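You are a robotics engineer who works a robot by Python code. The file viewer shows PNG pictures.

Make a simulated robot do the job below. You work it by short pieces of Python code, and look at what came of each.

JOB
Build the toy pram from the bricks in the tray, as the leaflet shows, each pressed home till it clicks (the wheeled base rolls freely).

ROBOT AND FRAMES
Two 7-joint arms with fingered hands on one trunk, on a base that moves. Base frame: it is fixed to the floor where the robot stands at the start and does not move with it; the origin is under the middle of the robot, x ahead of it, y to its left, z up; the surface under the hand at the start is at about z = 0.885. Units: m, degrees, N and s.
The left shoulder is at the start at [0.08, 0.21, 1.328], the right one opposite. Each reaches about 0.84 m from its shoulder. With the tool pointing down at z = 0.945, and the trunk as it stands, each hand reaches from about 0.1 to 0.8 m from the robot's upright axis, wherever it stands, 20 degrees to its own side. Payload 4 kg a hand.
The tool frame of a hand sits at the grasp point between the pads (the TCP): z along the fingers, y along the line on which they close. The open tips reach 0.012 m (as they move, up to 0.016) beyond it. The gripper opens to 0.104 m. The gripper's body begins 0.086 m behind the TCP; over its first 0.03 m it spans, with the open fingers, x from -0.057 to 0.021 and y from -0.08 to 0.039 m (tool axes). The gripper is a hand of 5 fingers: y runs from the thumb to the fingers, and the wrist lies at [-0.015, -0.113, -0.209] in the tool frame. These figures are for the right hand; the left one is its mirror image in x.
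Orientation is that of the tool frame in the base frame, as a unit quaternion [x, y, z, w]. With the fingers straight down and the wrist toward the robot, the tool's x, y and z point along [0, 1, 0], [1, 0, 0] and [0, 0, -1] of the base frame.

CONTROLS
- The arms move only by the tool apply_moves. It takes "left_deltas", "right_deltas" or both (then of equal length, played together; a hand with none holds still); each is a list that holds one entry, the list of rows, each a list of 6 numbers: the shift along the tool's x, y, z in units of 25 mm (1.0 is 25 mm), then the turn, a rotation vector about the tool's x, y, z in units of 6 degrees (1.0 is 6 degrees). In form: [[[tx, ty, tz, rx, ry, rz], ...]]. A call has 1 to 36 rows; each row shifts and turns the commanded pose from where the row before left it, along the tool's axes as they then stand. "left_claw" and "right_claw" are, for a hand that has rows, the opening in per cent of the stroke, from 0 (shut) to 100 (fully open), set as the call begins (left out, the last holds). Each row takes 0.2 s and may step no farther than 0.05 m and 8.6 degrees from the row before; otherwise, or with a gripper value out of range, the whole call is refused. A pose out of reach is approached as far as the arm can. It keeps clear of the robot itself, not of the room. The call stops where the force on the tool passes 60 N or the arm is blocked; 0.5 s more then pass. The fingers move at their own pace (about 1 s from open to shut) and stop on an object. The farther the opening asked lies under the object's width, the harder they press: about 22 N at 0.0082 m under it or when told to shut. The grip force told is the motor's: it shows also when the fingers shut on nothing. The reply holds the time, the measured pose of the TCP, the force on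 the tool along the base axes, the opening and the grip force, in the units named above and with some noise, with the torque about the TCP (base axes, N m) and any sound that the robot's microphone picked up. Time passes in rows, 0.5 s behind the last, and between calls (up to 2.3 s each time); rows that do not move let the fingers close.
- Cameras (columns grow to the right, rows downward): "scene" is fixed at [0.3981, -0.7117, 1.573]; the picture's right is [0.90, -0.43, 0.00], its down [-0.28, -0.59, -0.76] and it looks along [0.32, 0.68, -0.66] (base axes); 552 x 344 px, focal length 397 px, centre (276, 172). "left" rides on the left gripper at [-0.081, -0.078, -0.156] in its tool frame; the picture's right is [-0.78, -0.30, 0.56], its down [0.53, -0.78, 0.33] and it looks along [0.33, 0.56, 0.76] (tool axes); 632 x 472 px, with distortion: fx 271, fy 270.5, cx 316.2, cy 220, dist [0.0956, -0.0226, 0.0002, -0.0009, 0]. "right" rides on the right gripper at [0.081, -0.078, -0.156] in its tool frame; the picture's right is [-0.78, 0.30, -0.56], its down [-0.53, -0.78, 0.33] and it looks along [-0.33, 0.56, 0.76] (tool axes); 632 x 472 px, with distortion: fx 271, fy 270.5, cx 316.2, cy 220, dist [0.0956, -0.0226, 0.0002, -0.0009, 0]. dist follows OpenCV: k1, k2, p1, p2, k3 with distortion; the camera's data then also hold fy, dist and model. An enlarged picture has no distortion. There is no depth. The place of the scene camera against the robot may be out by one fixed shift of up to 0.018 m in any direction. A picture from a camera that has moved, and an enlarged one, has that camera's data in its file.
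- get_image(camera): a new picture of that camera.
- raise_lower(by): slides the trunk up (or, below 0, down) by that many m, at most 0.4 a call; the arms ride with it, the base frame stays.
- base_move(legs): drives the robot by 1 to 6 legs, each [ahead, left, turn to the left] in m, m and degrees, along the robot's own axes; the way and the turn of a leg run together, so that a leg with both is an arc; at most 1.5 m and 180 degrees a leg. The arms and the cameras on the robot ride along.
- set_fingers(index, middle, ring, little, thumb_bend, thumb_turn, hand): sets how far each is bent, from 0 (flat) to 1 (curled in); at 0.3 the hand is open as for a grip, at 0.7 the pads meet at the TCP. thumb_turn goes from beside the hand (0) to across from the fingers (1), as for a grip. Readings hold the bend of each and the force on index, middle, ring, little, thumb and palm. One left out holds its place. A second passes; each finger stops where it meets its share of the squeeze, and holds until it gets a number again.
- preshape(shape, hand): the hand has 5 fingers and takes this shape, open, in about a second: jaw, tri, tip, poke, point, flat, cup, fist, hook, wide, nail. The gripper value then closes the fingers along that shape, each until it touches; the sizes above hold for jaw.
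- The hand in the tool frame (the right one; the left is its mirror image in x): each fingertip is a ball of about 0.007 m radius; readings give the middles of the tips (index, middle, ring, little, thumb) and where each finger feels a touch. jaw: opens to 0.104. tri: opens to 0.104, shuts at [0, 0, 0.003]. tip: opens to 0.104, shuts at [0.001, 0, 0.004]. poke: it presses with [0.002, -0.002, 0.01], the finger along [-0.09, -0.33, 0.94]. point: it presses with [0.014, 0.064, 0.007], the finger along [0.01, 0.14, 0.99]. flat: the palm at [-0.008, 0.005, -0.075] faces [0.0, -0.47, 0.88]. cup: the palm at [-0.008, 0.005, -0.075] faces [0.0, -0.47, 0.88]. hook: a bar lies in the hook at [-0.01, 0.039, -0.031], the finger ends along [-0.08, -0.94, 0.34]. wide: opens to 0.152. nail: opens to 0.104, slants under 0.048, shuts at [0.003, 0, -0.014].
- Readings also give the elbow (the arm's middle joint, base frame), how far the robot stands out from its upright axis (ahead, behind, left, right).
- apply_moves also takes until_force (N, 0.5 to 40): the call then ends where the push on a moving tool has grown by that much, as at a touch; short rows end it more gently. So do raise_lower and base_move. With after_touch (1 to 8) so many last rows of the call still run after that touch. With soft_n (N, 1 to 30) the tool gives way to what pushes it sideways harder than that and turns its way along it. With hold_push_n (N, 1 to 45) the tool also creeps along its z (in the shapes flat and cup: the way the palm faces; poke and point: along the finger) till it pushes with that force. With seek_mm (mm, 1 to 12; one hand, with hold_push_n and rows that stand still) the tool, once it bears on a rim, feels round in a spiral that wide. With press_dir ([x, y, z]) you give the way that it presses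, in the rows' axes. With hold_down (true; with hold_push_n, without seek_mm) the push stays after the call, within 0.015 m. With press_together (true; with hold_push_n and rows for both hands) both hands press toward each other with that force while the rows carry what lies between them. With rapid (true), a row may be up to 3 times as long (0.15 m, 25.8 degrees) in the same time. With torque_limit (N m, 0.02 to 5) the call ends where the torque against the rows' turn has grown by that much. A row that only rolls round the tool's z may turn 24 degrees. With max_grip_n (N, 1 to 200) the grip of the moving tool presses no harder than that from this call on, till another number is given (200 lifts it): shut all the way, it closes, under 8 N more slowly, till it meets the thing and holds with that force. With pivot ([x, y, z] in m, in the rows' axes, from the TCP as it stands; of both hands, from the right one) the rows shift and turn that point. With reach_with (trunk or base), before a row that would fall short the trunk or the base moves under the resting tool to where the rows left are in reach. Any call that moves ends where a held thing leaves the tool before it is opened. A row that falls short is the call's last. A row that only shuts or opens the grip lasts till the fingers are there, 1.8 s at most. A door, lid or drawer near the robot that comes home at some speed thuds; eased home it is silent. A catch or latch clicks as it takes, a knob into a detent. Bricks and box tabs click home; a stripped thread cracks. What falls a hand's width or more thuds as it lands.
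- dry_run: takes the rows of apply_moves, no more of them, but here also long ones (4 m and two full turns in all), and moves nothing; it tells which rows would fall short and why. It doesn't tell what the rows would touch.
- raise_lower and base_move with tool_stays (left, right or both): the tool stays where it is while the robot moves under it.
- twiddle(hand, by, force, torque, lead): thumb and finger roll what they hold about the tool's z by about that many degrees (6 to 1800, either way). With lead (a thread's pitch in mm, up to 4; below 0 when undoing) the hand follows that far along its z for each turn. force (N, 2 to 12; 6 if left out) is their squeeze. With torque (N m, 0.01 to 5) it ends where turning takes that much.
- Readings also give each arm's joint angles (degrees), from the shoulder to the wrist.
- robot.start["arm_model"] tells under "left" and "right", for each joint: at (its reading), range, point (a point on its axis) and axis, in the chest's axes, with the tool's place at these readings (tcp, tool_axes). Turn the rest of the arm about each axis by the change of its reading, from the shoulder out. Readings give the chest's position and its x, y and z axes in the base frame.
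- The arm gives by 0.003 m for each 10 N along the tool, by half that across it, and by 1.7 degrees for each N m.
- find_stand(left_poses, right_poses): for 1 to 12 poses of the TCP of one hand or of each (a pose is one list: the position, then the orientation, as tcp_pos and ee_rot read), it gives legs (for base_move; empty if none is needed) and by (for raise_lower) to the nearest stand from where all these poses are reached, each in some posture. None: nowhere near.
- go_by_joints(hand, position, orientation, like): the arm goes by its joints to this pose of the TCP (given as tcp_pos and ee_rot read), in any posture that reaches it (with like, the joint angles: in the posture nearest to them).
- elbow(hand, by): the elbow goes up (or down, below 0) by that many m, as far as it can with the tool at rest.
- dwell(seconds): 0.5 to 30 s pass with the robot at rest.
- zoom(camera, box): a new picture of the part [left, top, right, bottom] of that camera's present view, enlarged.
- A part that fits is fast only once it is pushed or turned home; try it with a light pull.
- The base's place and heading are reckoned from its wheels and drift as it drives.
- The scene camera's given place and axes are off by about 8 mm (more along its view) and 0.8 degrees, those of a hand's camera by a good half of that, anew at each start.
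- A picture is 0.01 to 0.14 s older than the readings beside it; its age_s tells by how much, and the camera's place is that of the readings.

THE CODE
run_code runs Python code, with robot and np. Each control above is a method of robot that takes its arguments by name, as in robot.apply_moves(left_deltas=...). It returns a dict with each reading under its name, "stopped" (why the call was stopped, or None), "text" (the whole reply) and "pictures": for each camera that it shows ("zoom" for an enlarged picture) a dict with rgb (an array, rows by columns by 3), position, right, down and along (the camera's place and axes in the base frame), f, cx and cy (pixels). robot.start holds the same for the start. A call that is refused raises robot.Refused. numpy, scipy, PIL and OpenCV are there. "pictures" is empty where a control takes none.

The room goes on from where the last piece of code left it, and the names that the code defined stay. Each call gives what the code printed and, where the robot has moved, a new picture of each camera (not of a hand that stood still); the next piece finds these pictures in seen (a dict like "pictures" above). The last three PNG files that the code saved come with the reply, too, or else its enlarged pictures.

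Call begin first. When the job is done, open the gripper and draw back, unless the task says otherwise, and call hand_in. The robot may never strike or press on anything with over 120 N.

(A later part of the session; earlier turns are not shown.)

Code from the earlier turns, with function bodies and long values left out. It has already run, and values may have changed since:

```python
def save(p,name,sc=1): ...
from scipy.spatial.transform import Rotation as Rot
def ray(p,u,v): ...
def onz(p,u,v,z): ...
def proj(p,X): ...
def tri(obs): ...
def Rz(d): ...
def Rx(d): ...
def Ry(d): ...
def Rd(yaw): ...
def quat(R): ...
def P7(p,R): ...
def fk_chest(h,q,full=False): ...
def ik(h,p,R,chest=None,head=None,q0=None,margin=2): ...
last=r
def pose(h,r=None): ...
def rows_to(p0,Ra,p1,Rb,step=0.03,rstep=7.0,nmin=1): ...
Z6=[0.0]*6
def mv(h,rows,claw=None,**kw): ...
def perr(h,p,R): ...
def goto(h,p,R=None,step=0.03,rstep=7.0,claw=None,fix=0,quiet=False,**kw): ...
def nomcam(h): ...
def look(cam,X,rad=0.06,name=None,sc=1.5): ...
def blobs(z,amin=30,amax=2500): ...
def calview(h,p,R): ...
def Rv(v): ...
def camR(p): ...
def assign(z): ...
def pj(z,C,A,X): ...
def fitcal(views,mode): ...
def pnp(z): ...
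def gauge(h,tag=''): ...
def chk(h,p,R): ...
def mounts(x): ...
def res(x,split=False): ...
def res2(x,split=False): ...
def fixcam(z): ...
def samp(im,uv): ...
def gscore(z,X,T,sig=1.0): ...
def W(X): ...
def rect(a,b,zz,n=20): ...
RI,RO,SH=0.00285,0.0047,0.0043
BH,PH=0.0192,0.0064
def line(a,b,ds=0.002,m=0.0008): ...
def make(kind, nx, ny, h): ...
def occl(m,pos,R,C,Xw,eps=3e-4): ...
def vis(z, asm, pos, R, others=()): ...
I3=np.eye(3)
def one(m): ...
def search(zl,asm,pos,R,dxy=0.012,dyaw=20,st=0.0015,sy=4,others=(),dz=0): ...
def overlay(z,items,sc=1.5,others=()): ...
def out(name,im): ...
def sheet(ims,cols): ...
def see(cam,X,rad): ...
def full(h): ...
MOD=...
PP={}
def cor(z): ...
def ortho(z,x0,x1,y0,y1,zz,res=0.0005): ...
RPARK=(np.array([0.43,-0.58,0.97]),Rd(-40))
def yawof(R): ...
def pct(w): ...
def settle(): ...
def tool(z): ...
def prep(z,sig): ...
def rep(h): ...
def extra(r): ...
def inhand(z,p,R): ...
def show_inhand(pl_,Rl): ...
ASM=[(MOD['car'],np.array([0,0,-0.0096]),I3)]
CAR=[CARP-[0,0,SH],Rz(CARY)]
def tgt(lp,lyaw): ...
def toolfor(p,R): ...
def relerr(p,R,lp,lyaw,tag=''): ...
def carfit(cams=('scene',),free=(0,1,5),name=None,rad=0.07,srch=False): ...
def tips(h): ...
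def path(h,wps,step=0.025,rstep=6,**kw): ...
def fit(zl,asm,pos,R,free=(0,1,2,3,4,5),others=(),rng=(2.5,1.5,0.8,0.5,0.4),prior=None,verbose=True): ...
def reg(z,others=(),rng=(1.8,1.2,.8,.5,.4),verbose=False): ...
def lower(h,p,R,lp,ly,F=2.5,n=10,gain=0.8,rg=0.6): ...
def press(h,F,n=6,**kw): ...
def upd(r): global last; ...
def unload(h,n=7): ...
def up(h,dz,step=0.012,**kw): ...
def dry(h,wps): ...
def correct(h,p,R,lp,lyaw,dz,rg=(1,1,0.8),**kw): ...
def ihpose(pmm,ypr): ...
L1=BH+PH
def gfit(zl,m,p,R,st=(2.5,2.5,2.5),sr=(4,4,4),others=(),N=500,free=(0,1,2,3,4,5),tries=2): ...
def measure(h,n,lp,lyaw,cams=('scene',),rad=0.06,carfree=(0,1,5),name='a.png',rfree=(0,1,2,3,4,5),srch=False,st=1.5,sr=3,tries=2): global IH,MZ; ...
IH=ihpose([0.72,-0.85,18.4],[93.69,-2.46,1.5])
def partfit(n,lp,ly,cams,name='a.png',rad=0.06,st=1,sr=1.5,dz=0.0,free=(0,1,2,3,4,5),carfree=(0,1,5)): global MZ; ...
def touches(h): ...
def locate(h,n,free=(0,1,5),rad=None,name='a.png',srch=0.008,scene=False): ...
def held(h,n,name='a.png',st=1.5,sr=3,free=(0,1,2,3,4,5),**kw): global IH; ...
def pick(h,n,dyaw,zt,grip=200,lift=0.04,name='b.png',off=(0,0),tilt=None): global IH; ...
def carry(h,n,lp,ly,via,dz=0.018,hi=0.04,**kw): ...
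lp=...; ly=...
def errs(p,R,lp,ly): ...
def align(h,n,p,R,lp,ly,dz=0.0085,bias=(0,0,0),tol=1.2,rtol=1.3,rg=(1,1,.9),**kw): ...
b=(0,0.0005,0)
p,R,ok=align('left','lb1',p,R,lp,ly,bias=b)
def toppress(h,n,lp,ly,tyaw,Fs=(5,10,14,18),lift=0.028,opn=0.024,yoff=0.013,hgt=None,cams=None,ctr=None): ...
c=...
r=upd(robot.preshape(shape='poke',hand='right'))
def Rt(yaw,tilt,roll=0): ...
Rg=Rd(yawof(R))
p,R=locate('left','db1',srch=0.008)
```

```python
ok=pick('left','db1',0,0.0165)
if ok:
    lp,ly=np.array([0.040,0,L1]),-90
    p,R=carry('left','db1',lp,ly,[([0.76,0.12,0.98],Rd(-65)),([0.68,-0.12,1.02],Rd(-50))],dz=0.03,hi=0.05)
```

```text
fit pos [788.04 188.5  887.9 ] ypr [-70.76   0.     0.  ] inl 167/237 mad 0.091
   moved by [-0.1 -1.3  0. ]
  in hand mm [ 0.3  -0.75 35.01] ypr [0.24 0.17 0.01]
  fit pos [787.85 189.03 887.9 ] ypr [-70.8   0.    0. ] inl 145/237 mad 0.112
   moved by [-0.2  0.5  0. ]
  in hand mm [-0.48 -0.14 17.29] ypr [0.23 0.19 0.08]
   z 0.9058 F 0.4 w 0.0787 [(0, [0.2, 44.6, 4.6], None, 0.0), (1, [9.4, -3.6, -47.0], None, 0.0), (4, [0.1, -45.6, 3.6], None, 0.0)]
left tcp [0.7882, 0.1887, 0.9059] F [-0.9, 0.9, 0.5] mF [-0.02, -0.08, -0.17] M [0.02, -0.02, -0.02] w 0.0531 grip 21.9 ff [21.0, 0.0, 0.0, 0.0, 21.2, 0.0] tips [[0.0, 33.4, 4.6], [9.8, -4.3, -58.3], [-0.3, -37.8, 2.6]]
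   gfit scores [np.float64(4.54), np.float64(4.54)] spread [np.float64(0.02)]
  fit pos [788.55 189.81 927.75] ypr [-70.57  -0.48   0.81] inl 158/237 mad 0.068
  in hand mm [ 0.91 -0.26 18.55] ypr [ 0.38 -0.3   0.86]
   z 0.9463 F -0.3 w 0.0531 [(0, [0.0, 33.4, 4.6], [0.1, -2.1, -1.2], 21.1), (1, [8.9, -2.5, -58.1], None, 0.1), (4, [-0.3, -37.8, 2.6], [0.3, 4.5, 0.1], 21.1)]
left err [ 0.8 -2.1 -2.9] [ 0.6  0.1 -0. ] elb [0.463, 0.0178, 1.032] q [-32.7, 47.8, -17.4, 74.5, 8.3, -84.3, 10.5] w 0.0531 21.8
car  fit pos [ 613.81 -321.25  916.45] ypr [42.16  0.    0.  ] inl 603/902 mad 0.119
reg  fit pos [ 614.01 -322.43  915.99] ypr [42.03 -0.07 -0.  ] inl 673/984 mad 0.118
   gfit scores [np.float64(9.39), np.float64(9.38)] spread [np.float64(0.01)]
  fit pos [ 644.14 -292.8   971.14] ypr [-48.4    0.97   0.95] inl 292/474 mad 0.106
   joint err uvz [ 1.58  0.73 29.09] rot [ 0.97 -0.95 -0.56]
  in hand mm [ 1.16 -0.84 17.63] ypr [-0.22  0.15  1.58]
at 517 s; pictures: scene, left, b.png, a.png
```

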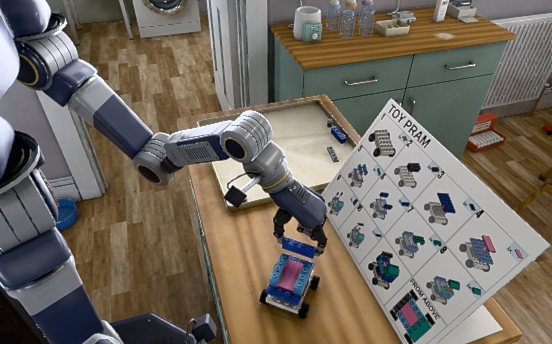

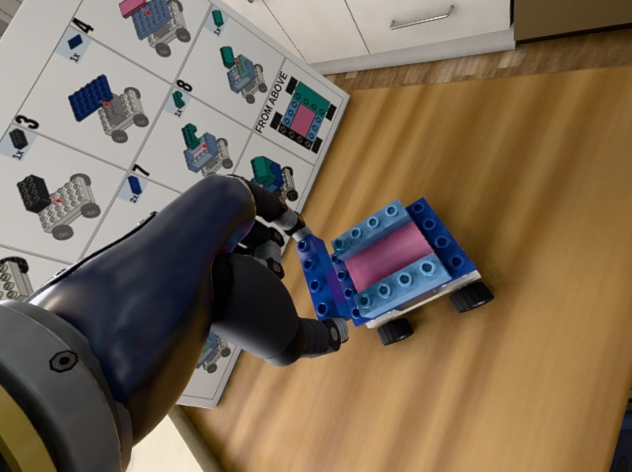

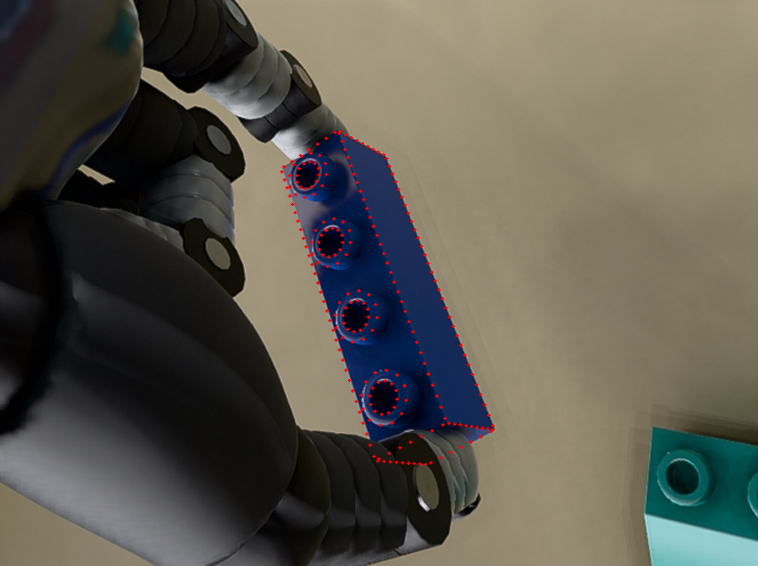

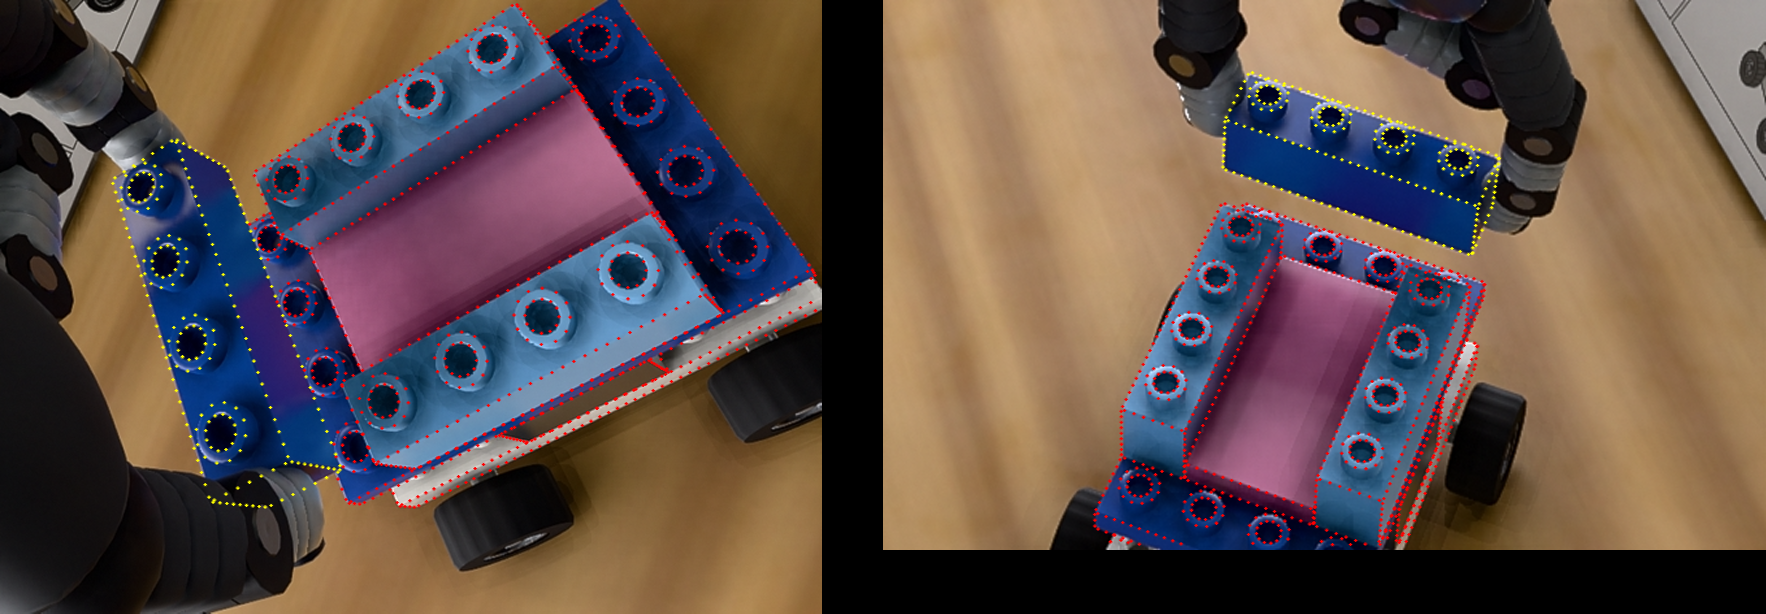

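```python
p,R,ok=align('left','db1',p,R,lp,ly,dz=0.022,bias=(0.0015,0,0))
if ok: p,R,ok=align('left','db1',p,R,lp,ly,dz=0.009,bias=(0.0013,0,0))
BALL=np.array([0.001,0.007,0.005])
def holdpose(h,lpt,yaw,tilt,dz=0):
    Q=Rt(yawof(CAR[1])+yaw,tilt); b=BALL*([1,1,1] if h=='right' else [-1,1,1])
    return tgt(lpt,0)[0]+[0,0,0.007+dz]-Q@b,Q
Ph,Qh=holdpose('right',[-0.015,0,L1+PH],0,25)
wps=[([0.47,-0.55,1.01],Rt(-10,10)),([0.53,-0.42,1.02],Qh),(Ph+[-0.02,-0.018,0.045],Qh),(Ph+[0,0,0.03],Qh)]
r=dry('right',wps)
if ok and 'every row' in r['text']: path('right',wps)
```

```text
move [ 0.46 -0.18 -7.06] [-1.36  0.06  0.51]
car  fit pos [ 613.8  -321.23  916.45] ypr [42.16  0.    0.  ] inl 583/902 mad 0.119
reg  fit pos [ 614.48 -322.02  915.63] ypr [42.06 -0.02 -0.05] inl 636/962 mad 0.115
   gfit scores [np.float64(9.57), np.float64(9.56)] spread [np.float64(0.03)]
  fit pos [ 644.9  -293.65  963.39] ypr [-47.59  -0.27  -0.25] inl 287/474 mad 0.101
   joint err uvz [ 1.57 -0.43 21.34] rot [-0.27  0.25  0.25]
  in hand mm [ 1.03 -0.83 17.77] ypr [0.05 0.28 1.43]
  move [ -0.49   0.02 -12.34] [ 0.37  0.   -0.22]
car  fit pos [ 613.8  -321.27  916.45] ypr [42.17  0.    0.  ] inl 578/821 mad 0.111
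reg  fit pos [ 613.52 -321.01  915.74] ypr [42.06  0.   -0.06] inl 631/912 mad 0.119
   gfit scores [np.float64(8.87), np.float64(8.87)] spread [np.float64(0.02)]
  fit pos [ 644.29 -293.65  951.64] ypr [-47.58  -0.03  -0.32] inl 249/436 mad 0.096
   joint err uvz [1.13 0.   9.59] rot [-0.03  0.32  0.24]
  in hand mm [ 0.8  -0.82 17.72] ypr [0.04 0.15 0.9 ]
11 every row is in reach
right fingertips at the last pose, as now bent (base frame): [[0.597, -0.336, 0.983], [0.586, -0.36, 1.026], [0.593, -0.376, 1.032], [0.598, -0.388, 1.038], [0.579, -0.347, 1.021]]
right err [-0.2  0.7 -2.8] [ 0.3  0.3 -0.2] elb [0.262, -0.3341, 0.9578] q [57.0, 17.1, -25.4, 105.9, 68.8, -95.1, -57.1] w 0.0002 0.1
at 524 s; pictures: scene, right, left, a.png
```

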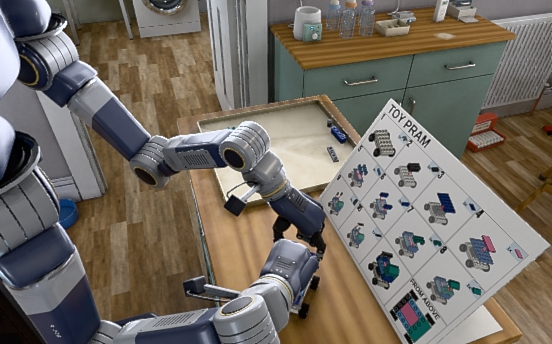

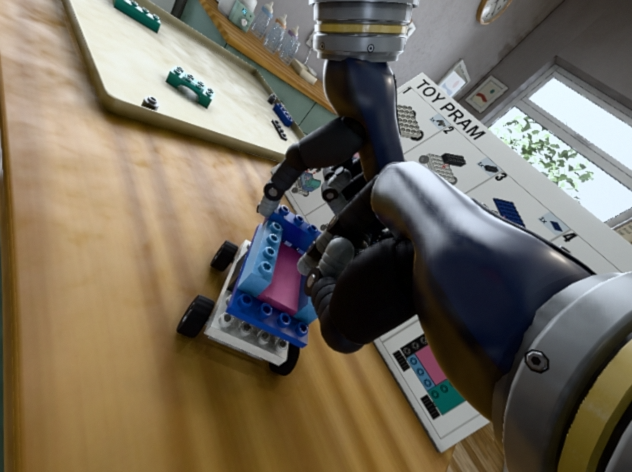

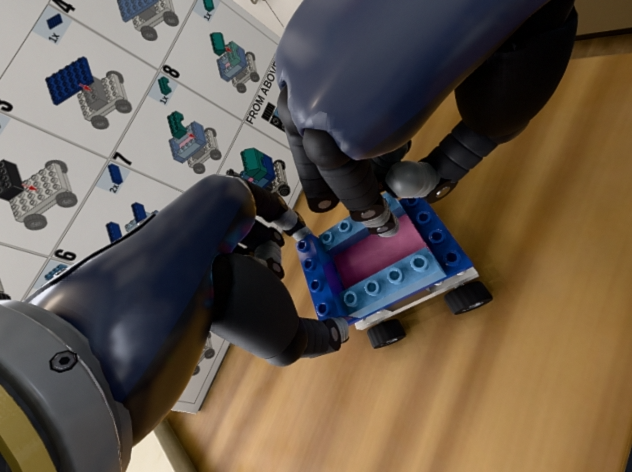

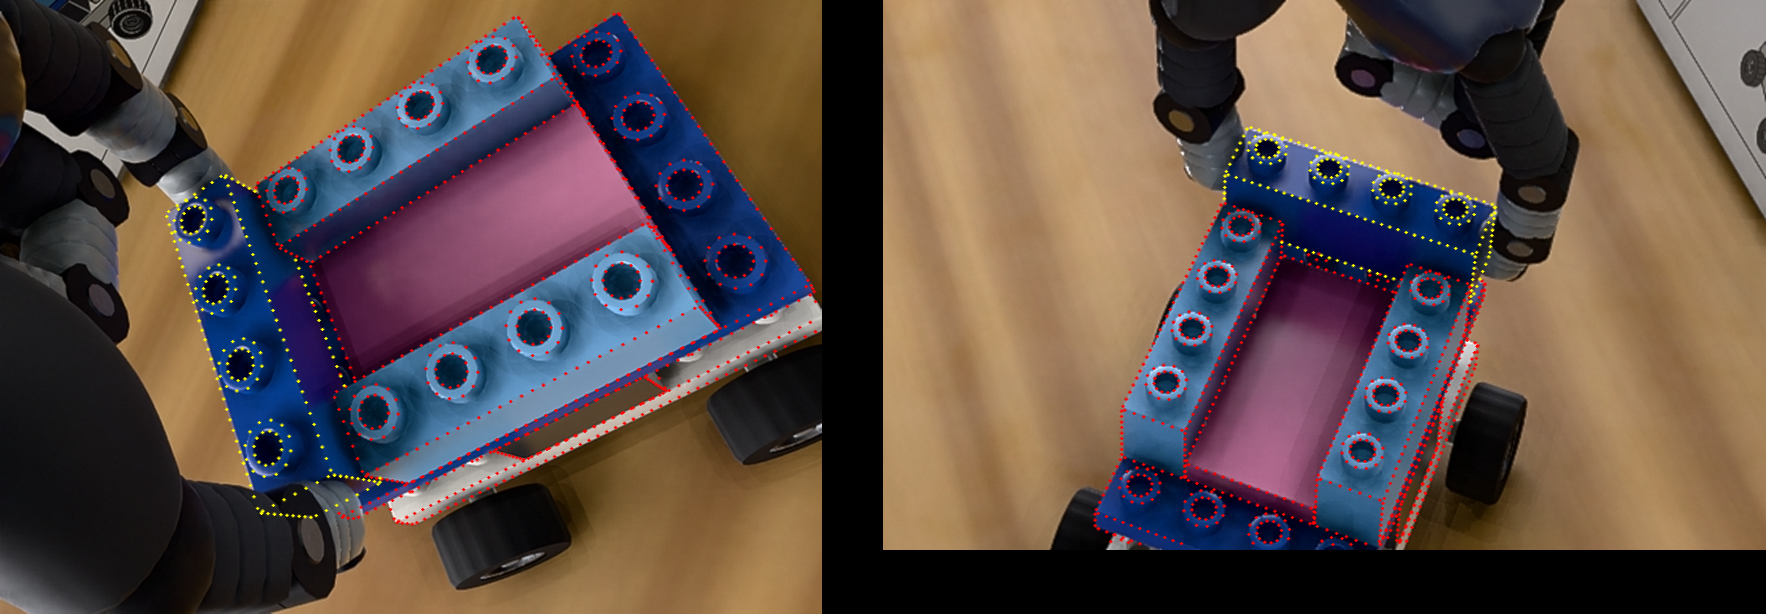

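```python
def down(h,n,st=0.001,F=2):
    Q=pose(h)[1]; return mv(h,[[float(x) for x in np.r_[Q.T@[0,0,-st]/0.025,0,0,0]]]*n,until_force=F)
goto('right',Ph+[0,0,0.008],Qh,step=0.007,until_force=2); down('right',12); press('right',5,hold_down=True); touches('right')
p,R=measure('left','db1',lp,ly,cams=('right',),st=1,sr=1.5); rep('right')
```

```text
right err mm [ 0.2 -1.1 -0.5] deg [-0.3  -0.14 -0.07] F [-1.0, -0.5, -0.6] elb [0.2589, -0.3215, 0.9517] q [57.4, 14.8, -25.5, 104.3, 67.3, -94.0, -61.3]
STOPPED stopped in row 11 (right hand): the force on the tool changed by as much as was asked; the commanded pose now lies on the row's line, as far along as the tool got
right tcp [0.5974, -0.3394, 0.9576] F [-1.0, 0.0, 4.6] mF [-0.51, -0.46, 4.46] M [0.04, -0.01, 0.0] w 0.0002 grip 0.0 ff [4.8, 0.1, 0.0, 0.0, 0.0, 0.0] tips [[2.2, 1.0, 3.2], [-9.2, -3.8, -47.3], [6.5, -3.2, -40.9]]
   touches uvz [[-17.4, 1.7, 33.0], None, None, None, None]
car  fit pos [ 614.88 -321.6   916.45] ypr [41.92  0.    0.  ] inl 403/911 mad 0.152
reg  fit pos [ 615.12 -321.69  915.81] ypr [41.99  0.02 -0.07] inl 445/912 mad 0.136
  fit pos [ 614.66 -321.25  916.81] ypr [41.96  0.06  0.04] inl 506/1001 mad 0.113
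   gfit scores [np.float64(8.47), np.float64(8.47)] spread [np.float64(0.02)]
  fit pos [ 644.44 -294.3   951.33] ypr [-47.65  -0.07  -0.42] inl 211/412 mad 0.099
   joint err uvz [0.24 0.56 9.28] rot [-0.07  0.41  0.43]
  in hand mm [ 0.67 -0.94 17.45] ypr [0.18 0.22 0.78]
right tcp [0.5975, -0.3394, 0.9578] F [0.4, -0.5, 4.4] mF [-0.24, -0.33, 4.42] M [0.01, -0.01, -0.02] w 0.0002 grip 0.0 ff [5.0, 0.0, 0.1, 0.1, 0.1, 0.1] tips [[2.2, 1.0, 3.2], [-9.2, -3.8, -47.3], [6.5, -3.2, -40.9]]
at 530 s; pictures: scene, right, a.png
```

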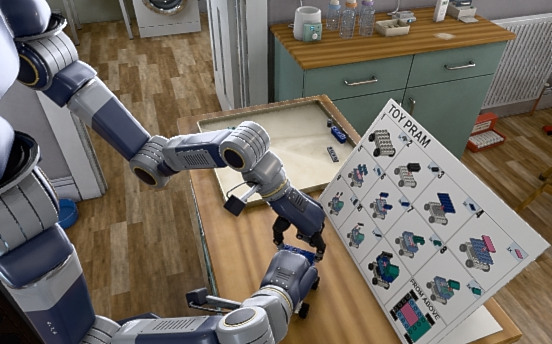

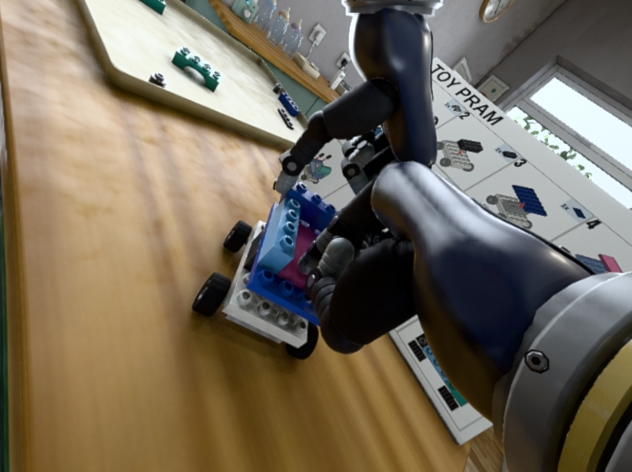

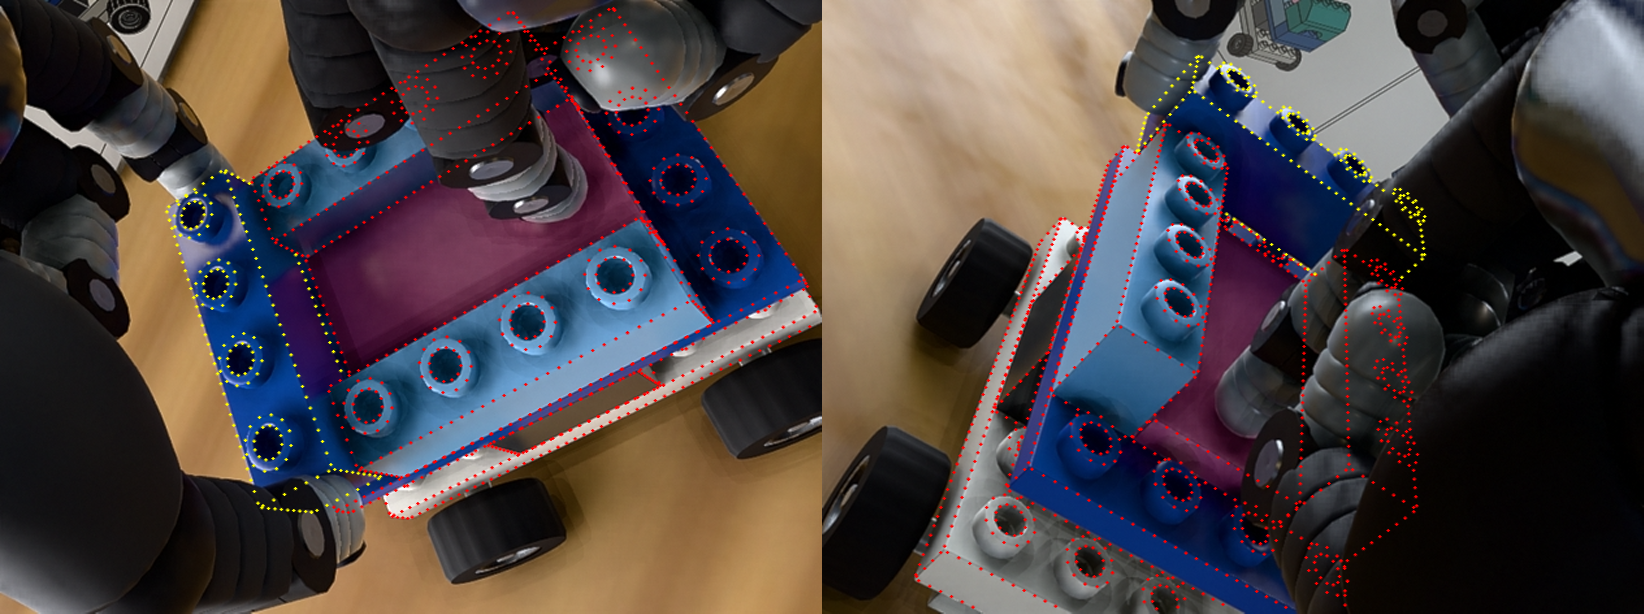

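```python
b=np.array([0.0003,0,0]); lower('left',p,R,lp+b,ly,gain=0.8,n=11); p,R=measure('left','db1',lp,ly,cams=('right',),st=1,sr=1.5); rep('right')
e,a=errs(p,R,lp,ly)
if e[2]<3.9 and np.hypot(*e[:2])<0.8:
    for F in [7,11,15,18]:
        c=press('left',F); print('  hold',last['right_ft_force'])
        if c: break
    IH=(IH[0]-[0,0,0.001],IH[1]); p,R=measure('left','db1',lp,ly,cams=('right',),st=1.2,sr=1.5,name='b.png')
```

```text
STOPPED stopped in row 9 (left hand): the force on the tool changed by as much as was asked; the commanded pose now lies on the row's line, as far along as the tool got
car  fit pos [ 614.48 -321.34  916.45] ypr [42.19  0.    0.  ] inl 388/907 mad 0.163
reg  fit pos [ 614.66 -321.42  915.97] ypr [42.23  0.04 -0.09] inl 444/907 mad 0.134
  fit pos [ 614.5  -321.09  916.79] ypr [42.28  0.05  0.04] inl 477/989 mad 0.115
   gfit scores [np.float64(8.73), np.float64(8.7)] spread [np.float64(0.05)]
  fit pos [ 643.91 -294.74  945.43] ypr [-47.62  -0.38  -0.69] inl 222/379 mad 0.110
   joint err uvz [-0.33 -0.06  3.38] rot [-0.38  0.69  0.19]
  in hand mm [ 0.49 -0.8  17.54] ypr [ 0.23 -0.15  0.46]
right tcp [0.5974, -0.3392, 0.9574] F [0.4, 0.5, 4.1] mF [-0.82, -0.36, 4.75] M [0.02, 0.02, 0.01] w 0.0002 grip 0.0 ff [4.3, 0.0, 0.0, 0.1, 0.1, 0.0] tips [[1.3, -0.5, 2.8], [-9.2, -3.8, -47.3], [6.5, -3.2, -40.9]]
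left tcp [0.6448, -0.2962, 0.9626] F [-1.6, 0.9, 7.2] mF [-1.15, 0.62, 5.95] M [0.08, 0.03, 0.0] w 0.0531 grip 21.9 ff [20.5, 0.0, 0.0, 0.1, 21.6, 0.1] tips [[1.6, 33.7, 3.8], [8.9, -2.5, -58.1], [-0.4, -38.7, 3.4]]
  hold [0.5, 0.4, 5.9]
left tcp [0.6451, -0.2949, 0.9611] F [-1.8, 2.0, 10.2] mF [-1.79, 1.8, 9.62] M [0.04, 0.05, -0.01] w 0.0529 grip 22.2 ff [19.9, 0.0, 0.1, 0.1, 22.3, 0.0] tips [[1.6, 33.7, 3.8], [8.9, -2.5, -58.1], [-0.4, -38.7, 3.4]]
  hold [0.0, -0.5, 5.4]
  **  537.6 heard: click
>> heard: click
left tcp [0.6442, -0.2968, 0.9587] F [-2.9, 3.0, 15.0] mF [-2.58, 2.46, 12.59] M [0.13, 0.09, -0.01] w 0.0534 grip 21.8 ff [19.6, 0.0, 0.1, 0.0, 23.3, 0.0] tips [[1.6, 33.7, 3.8], [8.9, -2.5, -58.1], [0.3, -38.0, 2.5]]
  hold [0.6, 0.1, 4.9]
car  fit pos [ 614.99 -321.09  916.45] ypr [42.39  0.    0.  ] inl 421/901 mad 0.137
reg  fit pos [ 615.   -321.13  916.37] ypr [42.38  0.08 -0.04] inl 435/902 mad 0.132
  fit pos [ 615.61 -320.29  917.1 ] ypr [42.29  0.14  0.08] inl 426/987 mad 0.131
   gfit scores [np.float64(9.22), np.float64(9.21)] spread [np.float64(0.03)]
  fit pos [ 644.48 -294.51  941.72] ypr [-47.56  -0.27  -1.74] inl 191/345 mad 0.097
   joint err uvz [-0.3  -0.24 -0.33] rot [-0.27  1.74  0.05]
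  in hand mm [ 0.71 -1.25 16.47] ypr [ 0.05  0.43 -0.54]
at 538 s; pictures: scene, left, a.png, b.png
```

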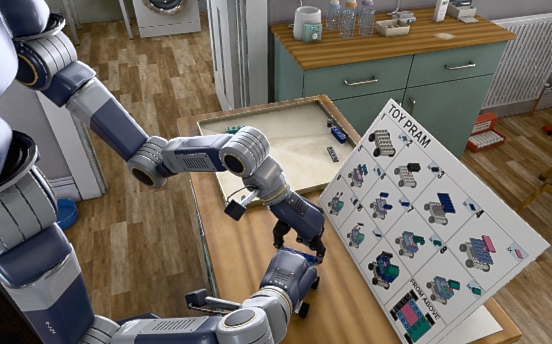

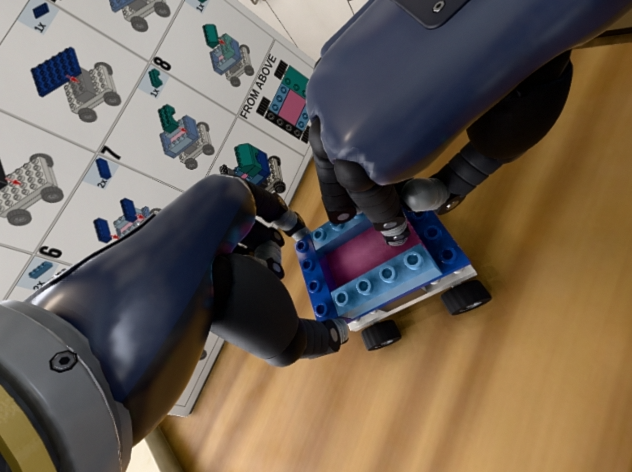

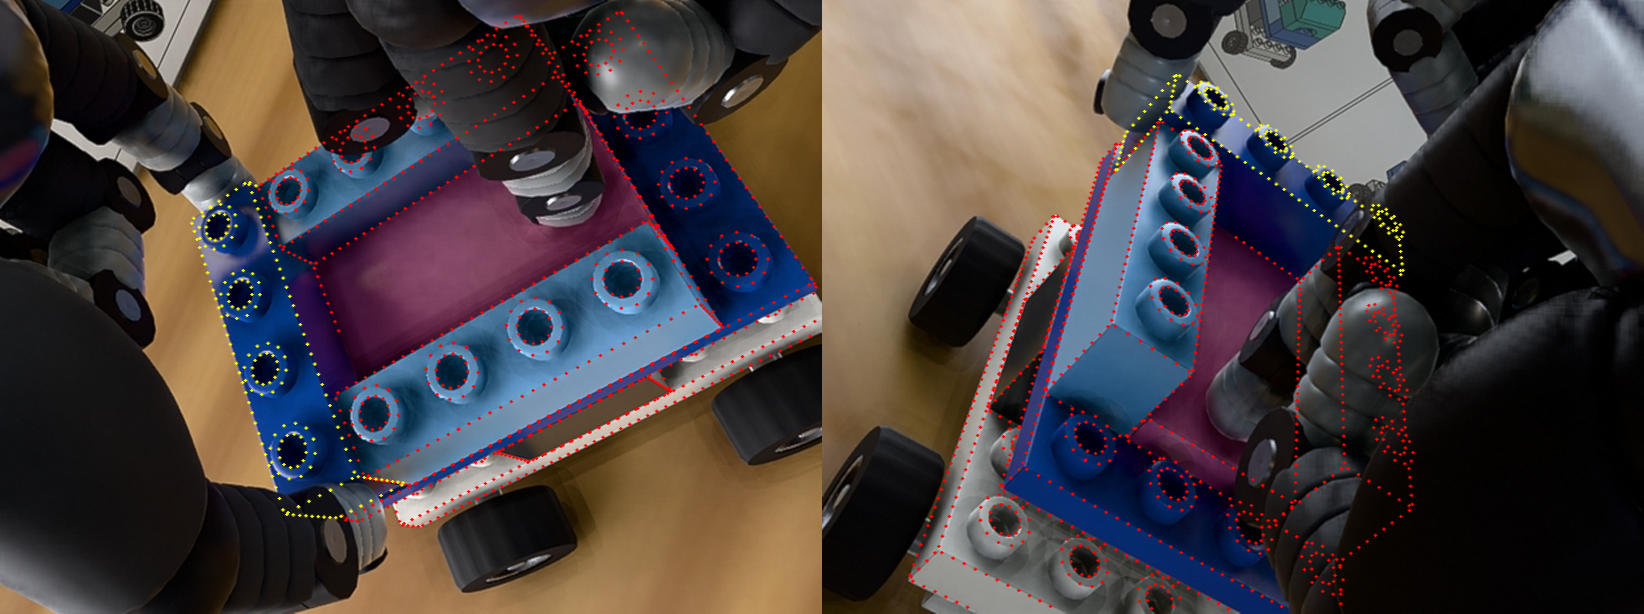

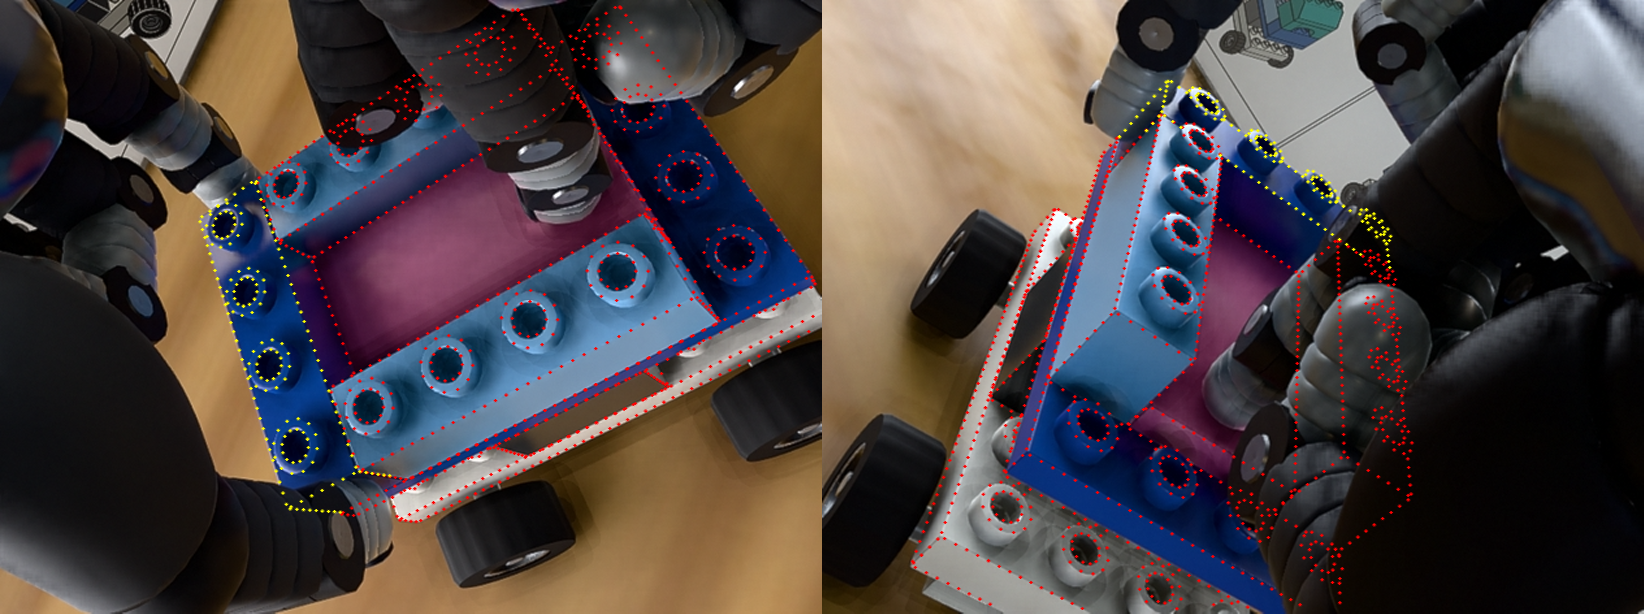

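```python
unload('left',5); mv('left',[Z6]*3,claw=pct(0.075)); up('left',0.05)
def rightaway():
    unload('right',3); up('right',0.045); path('right',[([0.53,-0.42,1.03],pose('right')[1]),([0.47,-0.55,1.01],Rt(-10,10)),RPARK])
rightaway(); goto('left',[0.65,-0.28,1.03],Rd(-48)); p,R=partfit('db1',lp,ly,('scene','left'),name='b.png'); ASM.append((MOD['db1'],lp.copy(),Rz(-90)))
path('left',[([0.70,-0.05,1.0],Rd(-20)),([0.88,0.10,0.98],Rd(0)),([0.945,0.15,0.96],Rd(10))])
locate('left','db2',name=None); locate('left','r1',name=None)
zA=see('left',[0.995,0.11,0.9],0.07); zB=see('scene',[0.995,0.11,0.9],0.07)
out('a.png',sheet([overlay(z,[(one(MOD[n]),*PP[n]) for n in ('db2','r1')],1.5) for z in (zA,zB)],2))
```

```text
left tcp [0.6454, -0.2954, 0.9578] F [1.3, 1.8, 1.2] mF [1.46, 1.47, 4.73] M [-0.02, 0.01, 0.06] w 0.0535 grip 22.2 ff [21.1, 0.0, 0.0, 0.0, 21.2, 0.1] tips [[1.6, 33.7, 3.8], [8.9, -2.5, -58.1], [0.3, -38.0, 2.5]]
right tcp [0.5989, -0.3378, 0.9567] F [0.4, 0.9, 1.7] mF [0.02, 0.24, 3.38] M [0.0, 0.01, 0.02] w 0.0002 grip 0.0 ff [2.5, 0.0, 0.0, 0.0, 0.0, 0.0] tips [[2.1, 2.0, 3.5], [-9.2, -3.8, -47.3], [6.5, -3.2, -40.9]]
right err [-2.  -0.1  0.9] [ 0.4 -0.1 -0.3] elb [0.2284, -0.3415, 0.9569] q [83.3, 18.4, -23.6, 117.8, 23.2, -99.0, -15.1] w 0.0002 0.2
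left err mm [-1.   0.   1.8] deg [ 0.17  0.19 -0.06] F [0.0, 0.6, 0.2] elb [0.4755, 0.0143, 1.0432] q [-31.4, 51.2, -16.4, 78.5, 9.1, -91.1, 9.4]
car  fit pos [ 615.56 -319.55  916.45] ypr [42.22  0.    0.  ] inl 539/719 mad 0.113
   gfit scores [np.float64(10.39)] spread []
  fit pos [ 644.99 -292.95  941.62] ypr [-47.69   0.13  -1.44] inl 268/395 mad 0.110
    err uvz [-0.34 -0.07 -0.43] rot [0.13 1.44 0.09]
left err [ 1.6 -0.4 -0.3] [-0.  -0.4 -0.2] elb [0.5427, 0.1493, 1.0721] q [7.2, 58.2, 0.5, 46.9, -6.8, -68.0, 10.6] w 0.0761 0.0
  fit pos [984.37  82.16 887.9 ] ypr [86.16  0.    0.  ] inl 177/237 mad 0.106
   moved by [ 0.9 -0.1 -0.9]
  in hand mm [-73.04  25.66  71.42] ypr [76.38 -0.06  0.45]
  fit pos [992.84 145.26 887.9 ] ypr [0. 0. 0.] inl 80/99 mad 0.074
   moved by [ 0.2  0.1 -0.3]
  in hand mm [-12.4   44.71  71.43] ypr [-9.78  0.44  0.09]
at 558 s; pictures: scene, right, left, b.png, a.png
```

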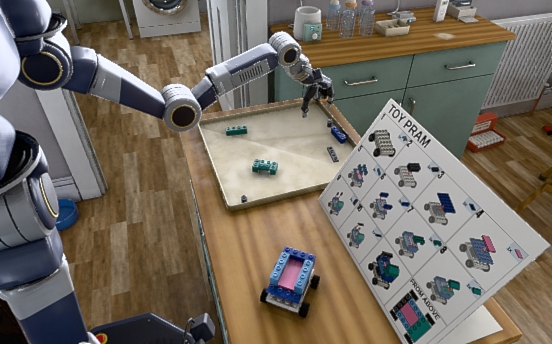

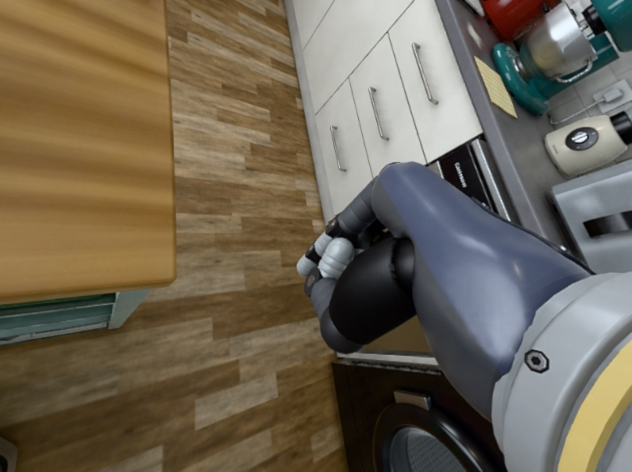

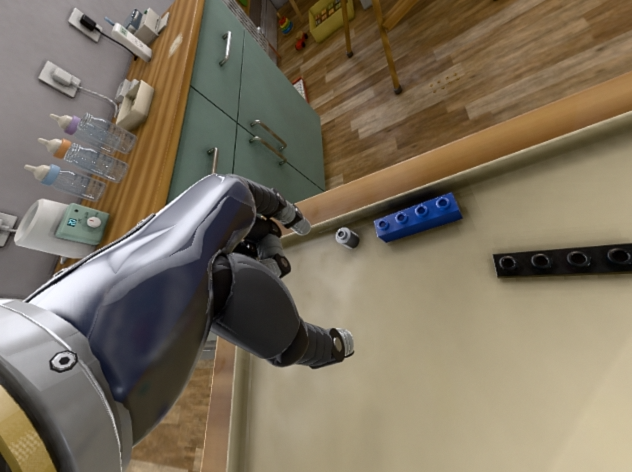

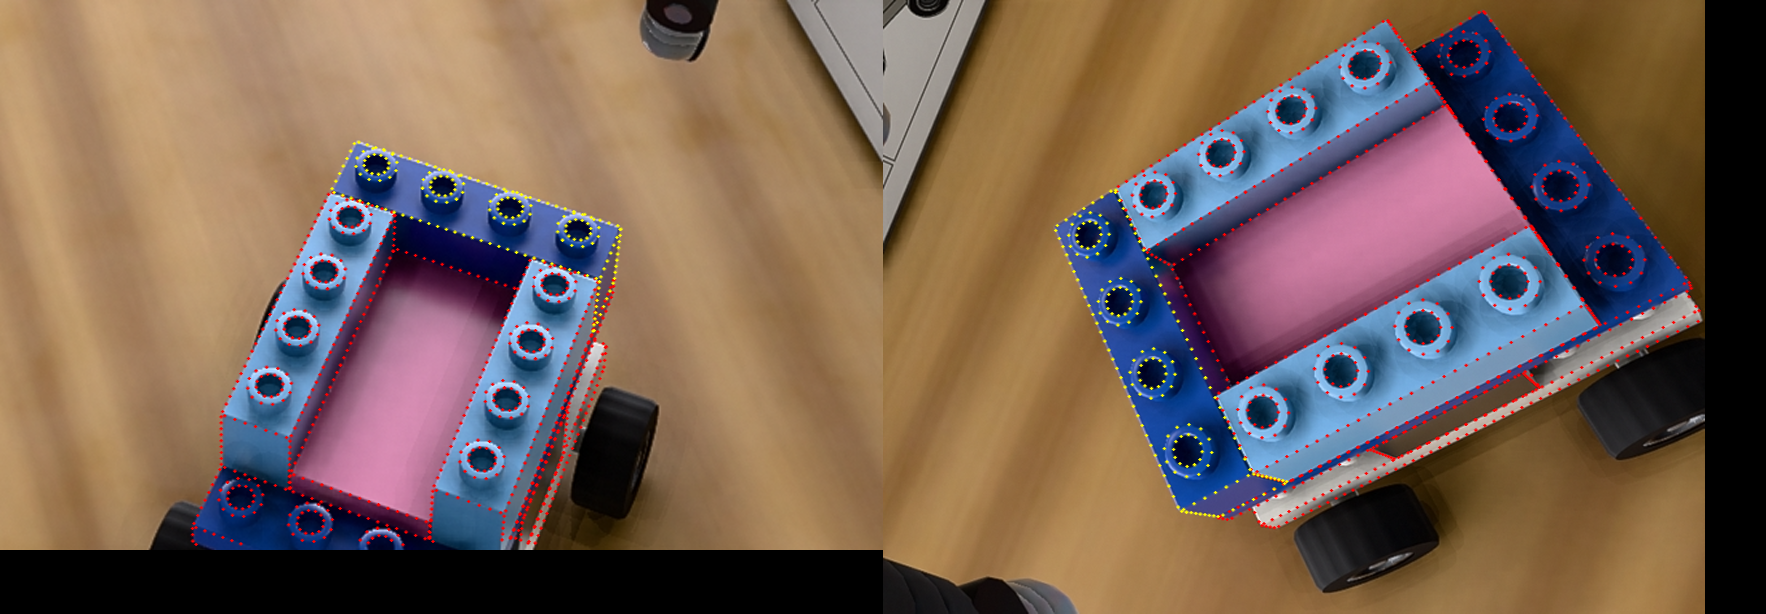

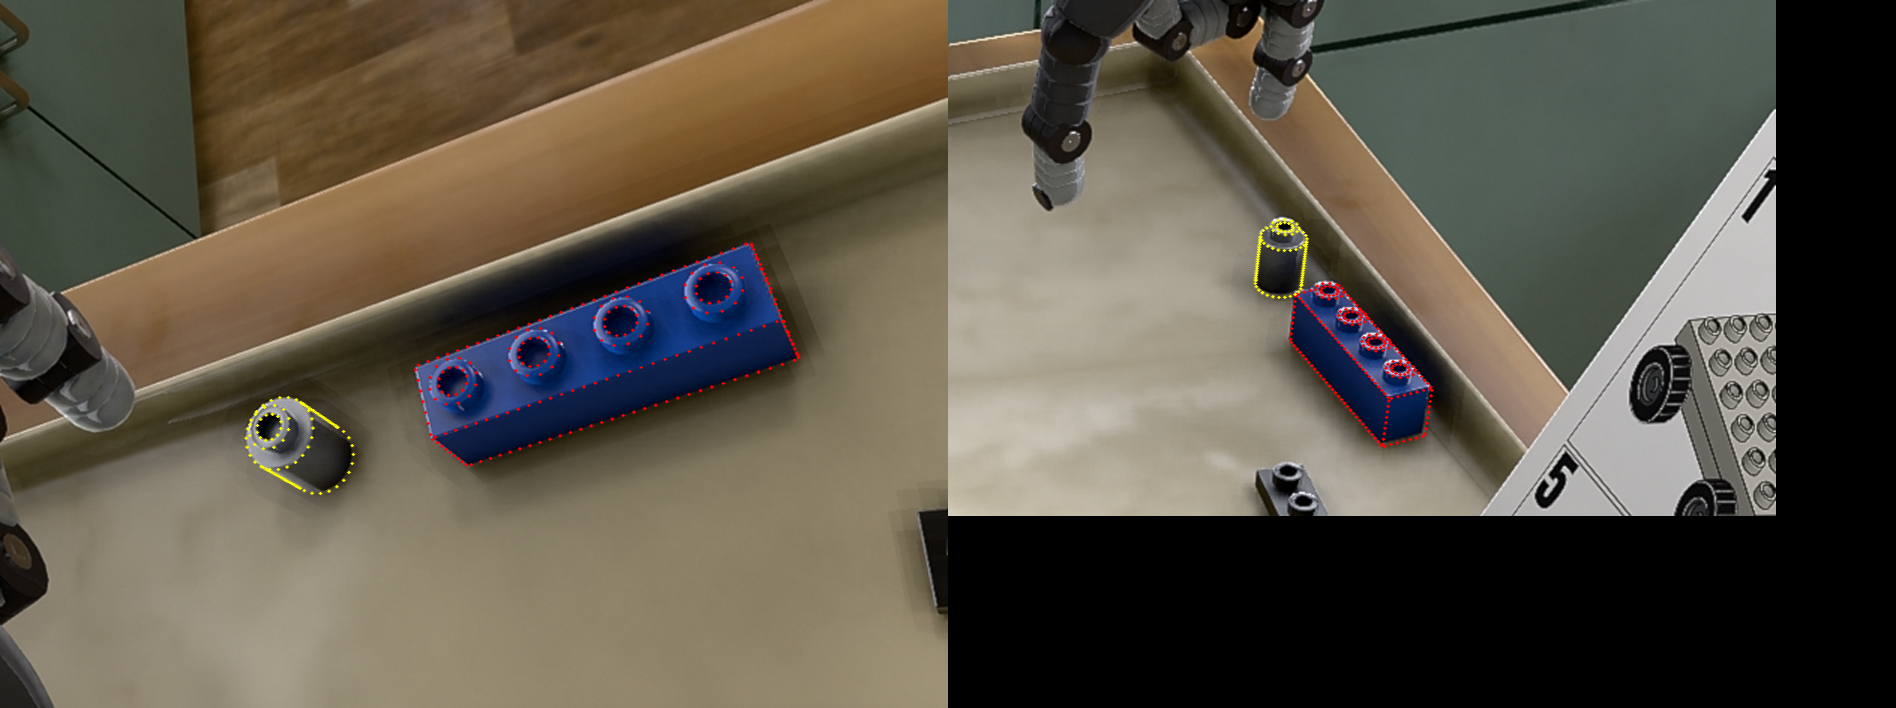

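```python
def plane(z,a,b):
    o,d1=ray(cor(z),*(np.array(a)/1.5)); _,d2=ray(cor(z),*(np.array(b)/1.5)); n=np.cross(d1,d2); return o,n/np.linalg.norm(n)
oA,nA=plane(zA,(135,390),(947,98)); oB,nB=plane(zB,(1200-948,66),(1530-948,448))
for y in (0.05,0.082,0.114,0.145):
    X=np.linalg.solve(np.array([nA,nB,[0,1,0]]),[nA@oA,nB@oB,y]); print(X)
for zz in (0.903,0.906): print(zz,onz(cor(zA),135/1.5,390/1.5,zz),onz(cor(zA),947/1.5,98/1.5,zz))
ch=np.array(last['chest position'])
for n,y in (('db2',-93.8),('db2',86.2),('r1',-96),('r1',84),('r1',-66),('r1',54)):
  for ro in (25,35,45):
    s_=1 if y<0 else -1
    print(n,y,ro,[round(ik('left',PP[n][0]+[0,0,0.012],Rt(y,0,s_*ro),ch-[0,0,d],-7.9)[1]) for d in (0,0.07,0.14)])
```

```text
[1.0028 0.05   0.9091]
[1.007  0.082  0.9079]
[1.0111 0.114  0.9067]
[1.0151 0.145  0.9056]
0.903 [1.0204 0.1801 0.903 ] [1.0023 0.0129 0.903 ]
0.906 [1.0185 0.1783 0.906 ] [1.0007 0.0135 0.906 ]
db2 -93.8 25 [29, 19, 16]
db2 -93.8 35 [10, 0, 0]
db2 -93.8 45 [0, 0, 0]
db2 86.2 25 [19, 9, 4]
db2 86.2 35 [3, 0, 0]
db2 86.2 45 [0, 0, 0]
r1 -96 25 [43, 33, 29]
r1 -96 35 [25, 14, 9]
r1 -96 45 [11, 0, 0]
r1 84 25 [12, 1, 0]
r1 84 35 [0, 0, 0]
r1 84 45 [0, 0, 0]
r1 -66 25 [4, 0, 0]
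r1 -66 35 [0, 0, 0]
r1 -66 45 [0, 0, 0]
r1 54 25 [0, 0, 0]
r1 54 35 [0, 0, 0]
r1 54 45 [0, 0, 0]
at 558 s; pictures: none, as the robot has not moved
```

```python
p,R=PP['db2']; Rg=Rt(yawof(R)-180,0,42); bc=p+[0,0,0.0125]; g=bc-Rg@[0,-0.0015,0.0035]
wps=[([0.90,0.12,0.98],Rt(-20,0,5)),([0.92,0.10,0.975],Rt(-70,0,30)),(g+[-0.01,0,0.05],Rg),(g+[0,0,0.035],Rg)]
r=dry('left',wps+[(g,Rg)])
if 'every row' not in r['text']:
    upd(robot.raise_lower(by=-0.05,tool_stays='both')); r=dry('left',wps+[(g,Rg)])
if 'every row' in r['text']:
    path('left',wps,claw=pct(0.071)); p,R=locate('left','db2',srch=0.003,scene=True); tips('left')
```

```text
13 every row is in reach
left fingertips at the last pose, as now bent (base frame): [[0.981, 0.036, 0.9], [0.956, 0.086, 0.945], [0.964, 0.09, 0.961], [0.968, 0.09, 0.973], [0.986, 0.126, 0.901]]
left err [-0.6  0.9  0.4] [-0.1  0.1 -0. ] elb [0.561, 0.178, 1.1034] q [14.0, 64.9, -3.5, 22.0, 53.2, -62.0, -127.8] w 0.072 0.0
  fit pos [983.99  82.92 887.9 ] ypr [86.46  0.    0.  ] inl 209/447 mad 0.163
   moved by [-0.4  0.8  0. ]
  in hand mm [-31.43  -0.82  38.57] ypr [-179.88   -0.22   41.78]
   z 0.9381 F 0.5 w 0.072 [(0, [0.5, 42.6, 4.0], None, 0.0), (1, [9.0, -2.9, -46.6], None, 0.0), (4, [-0.2, -43.0, 2.7], None, 0.0)]
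at 564 s; pictures: scene, left, a.png
```

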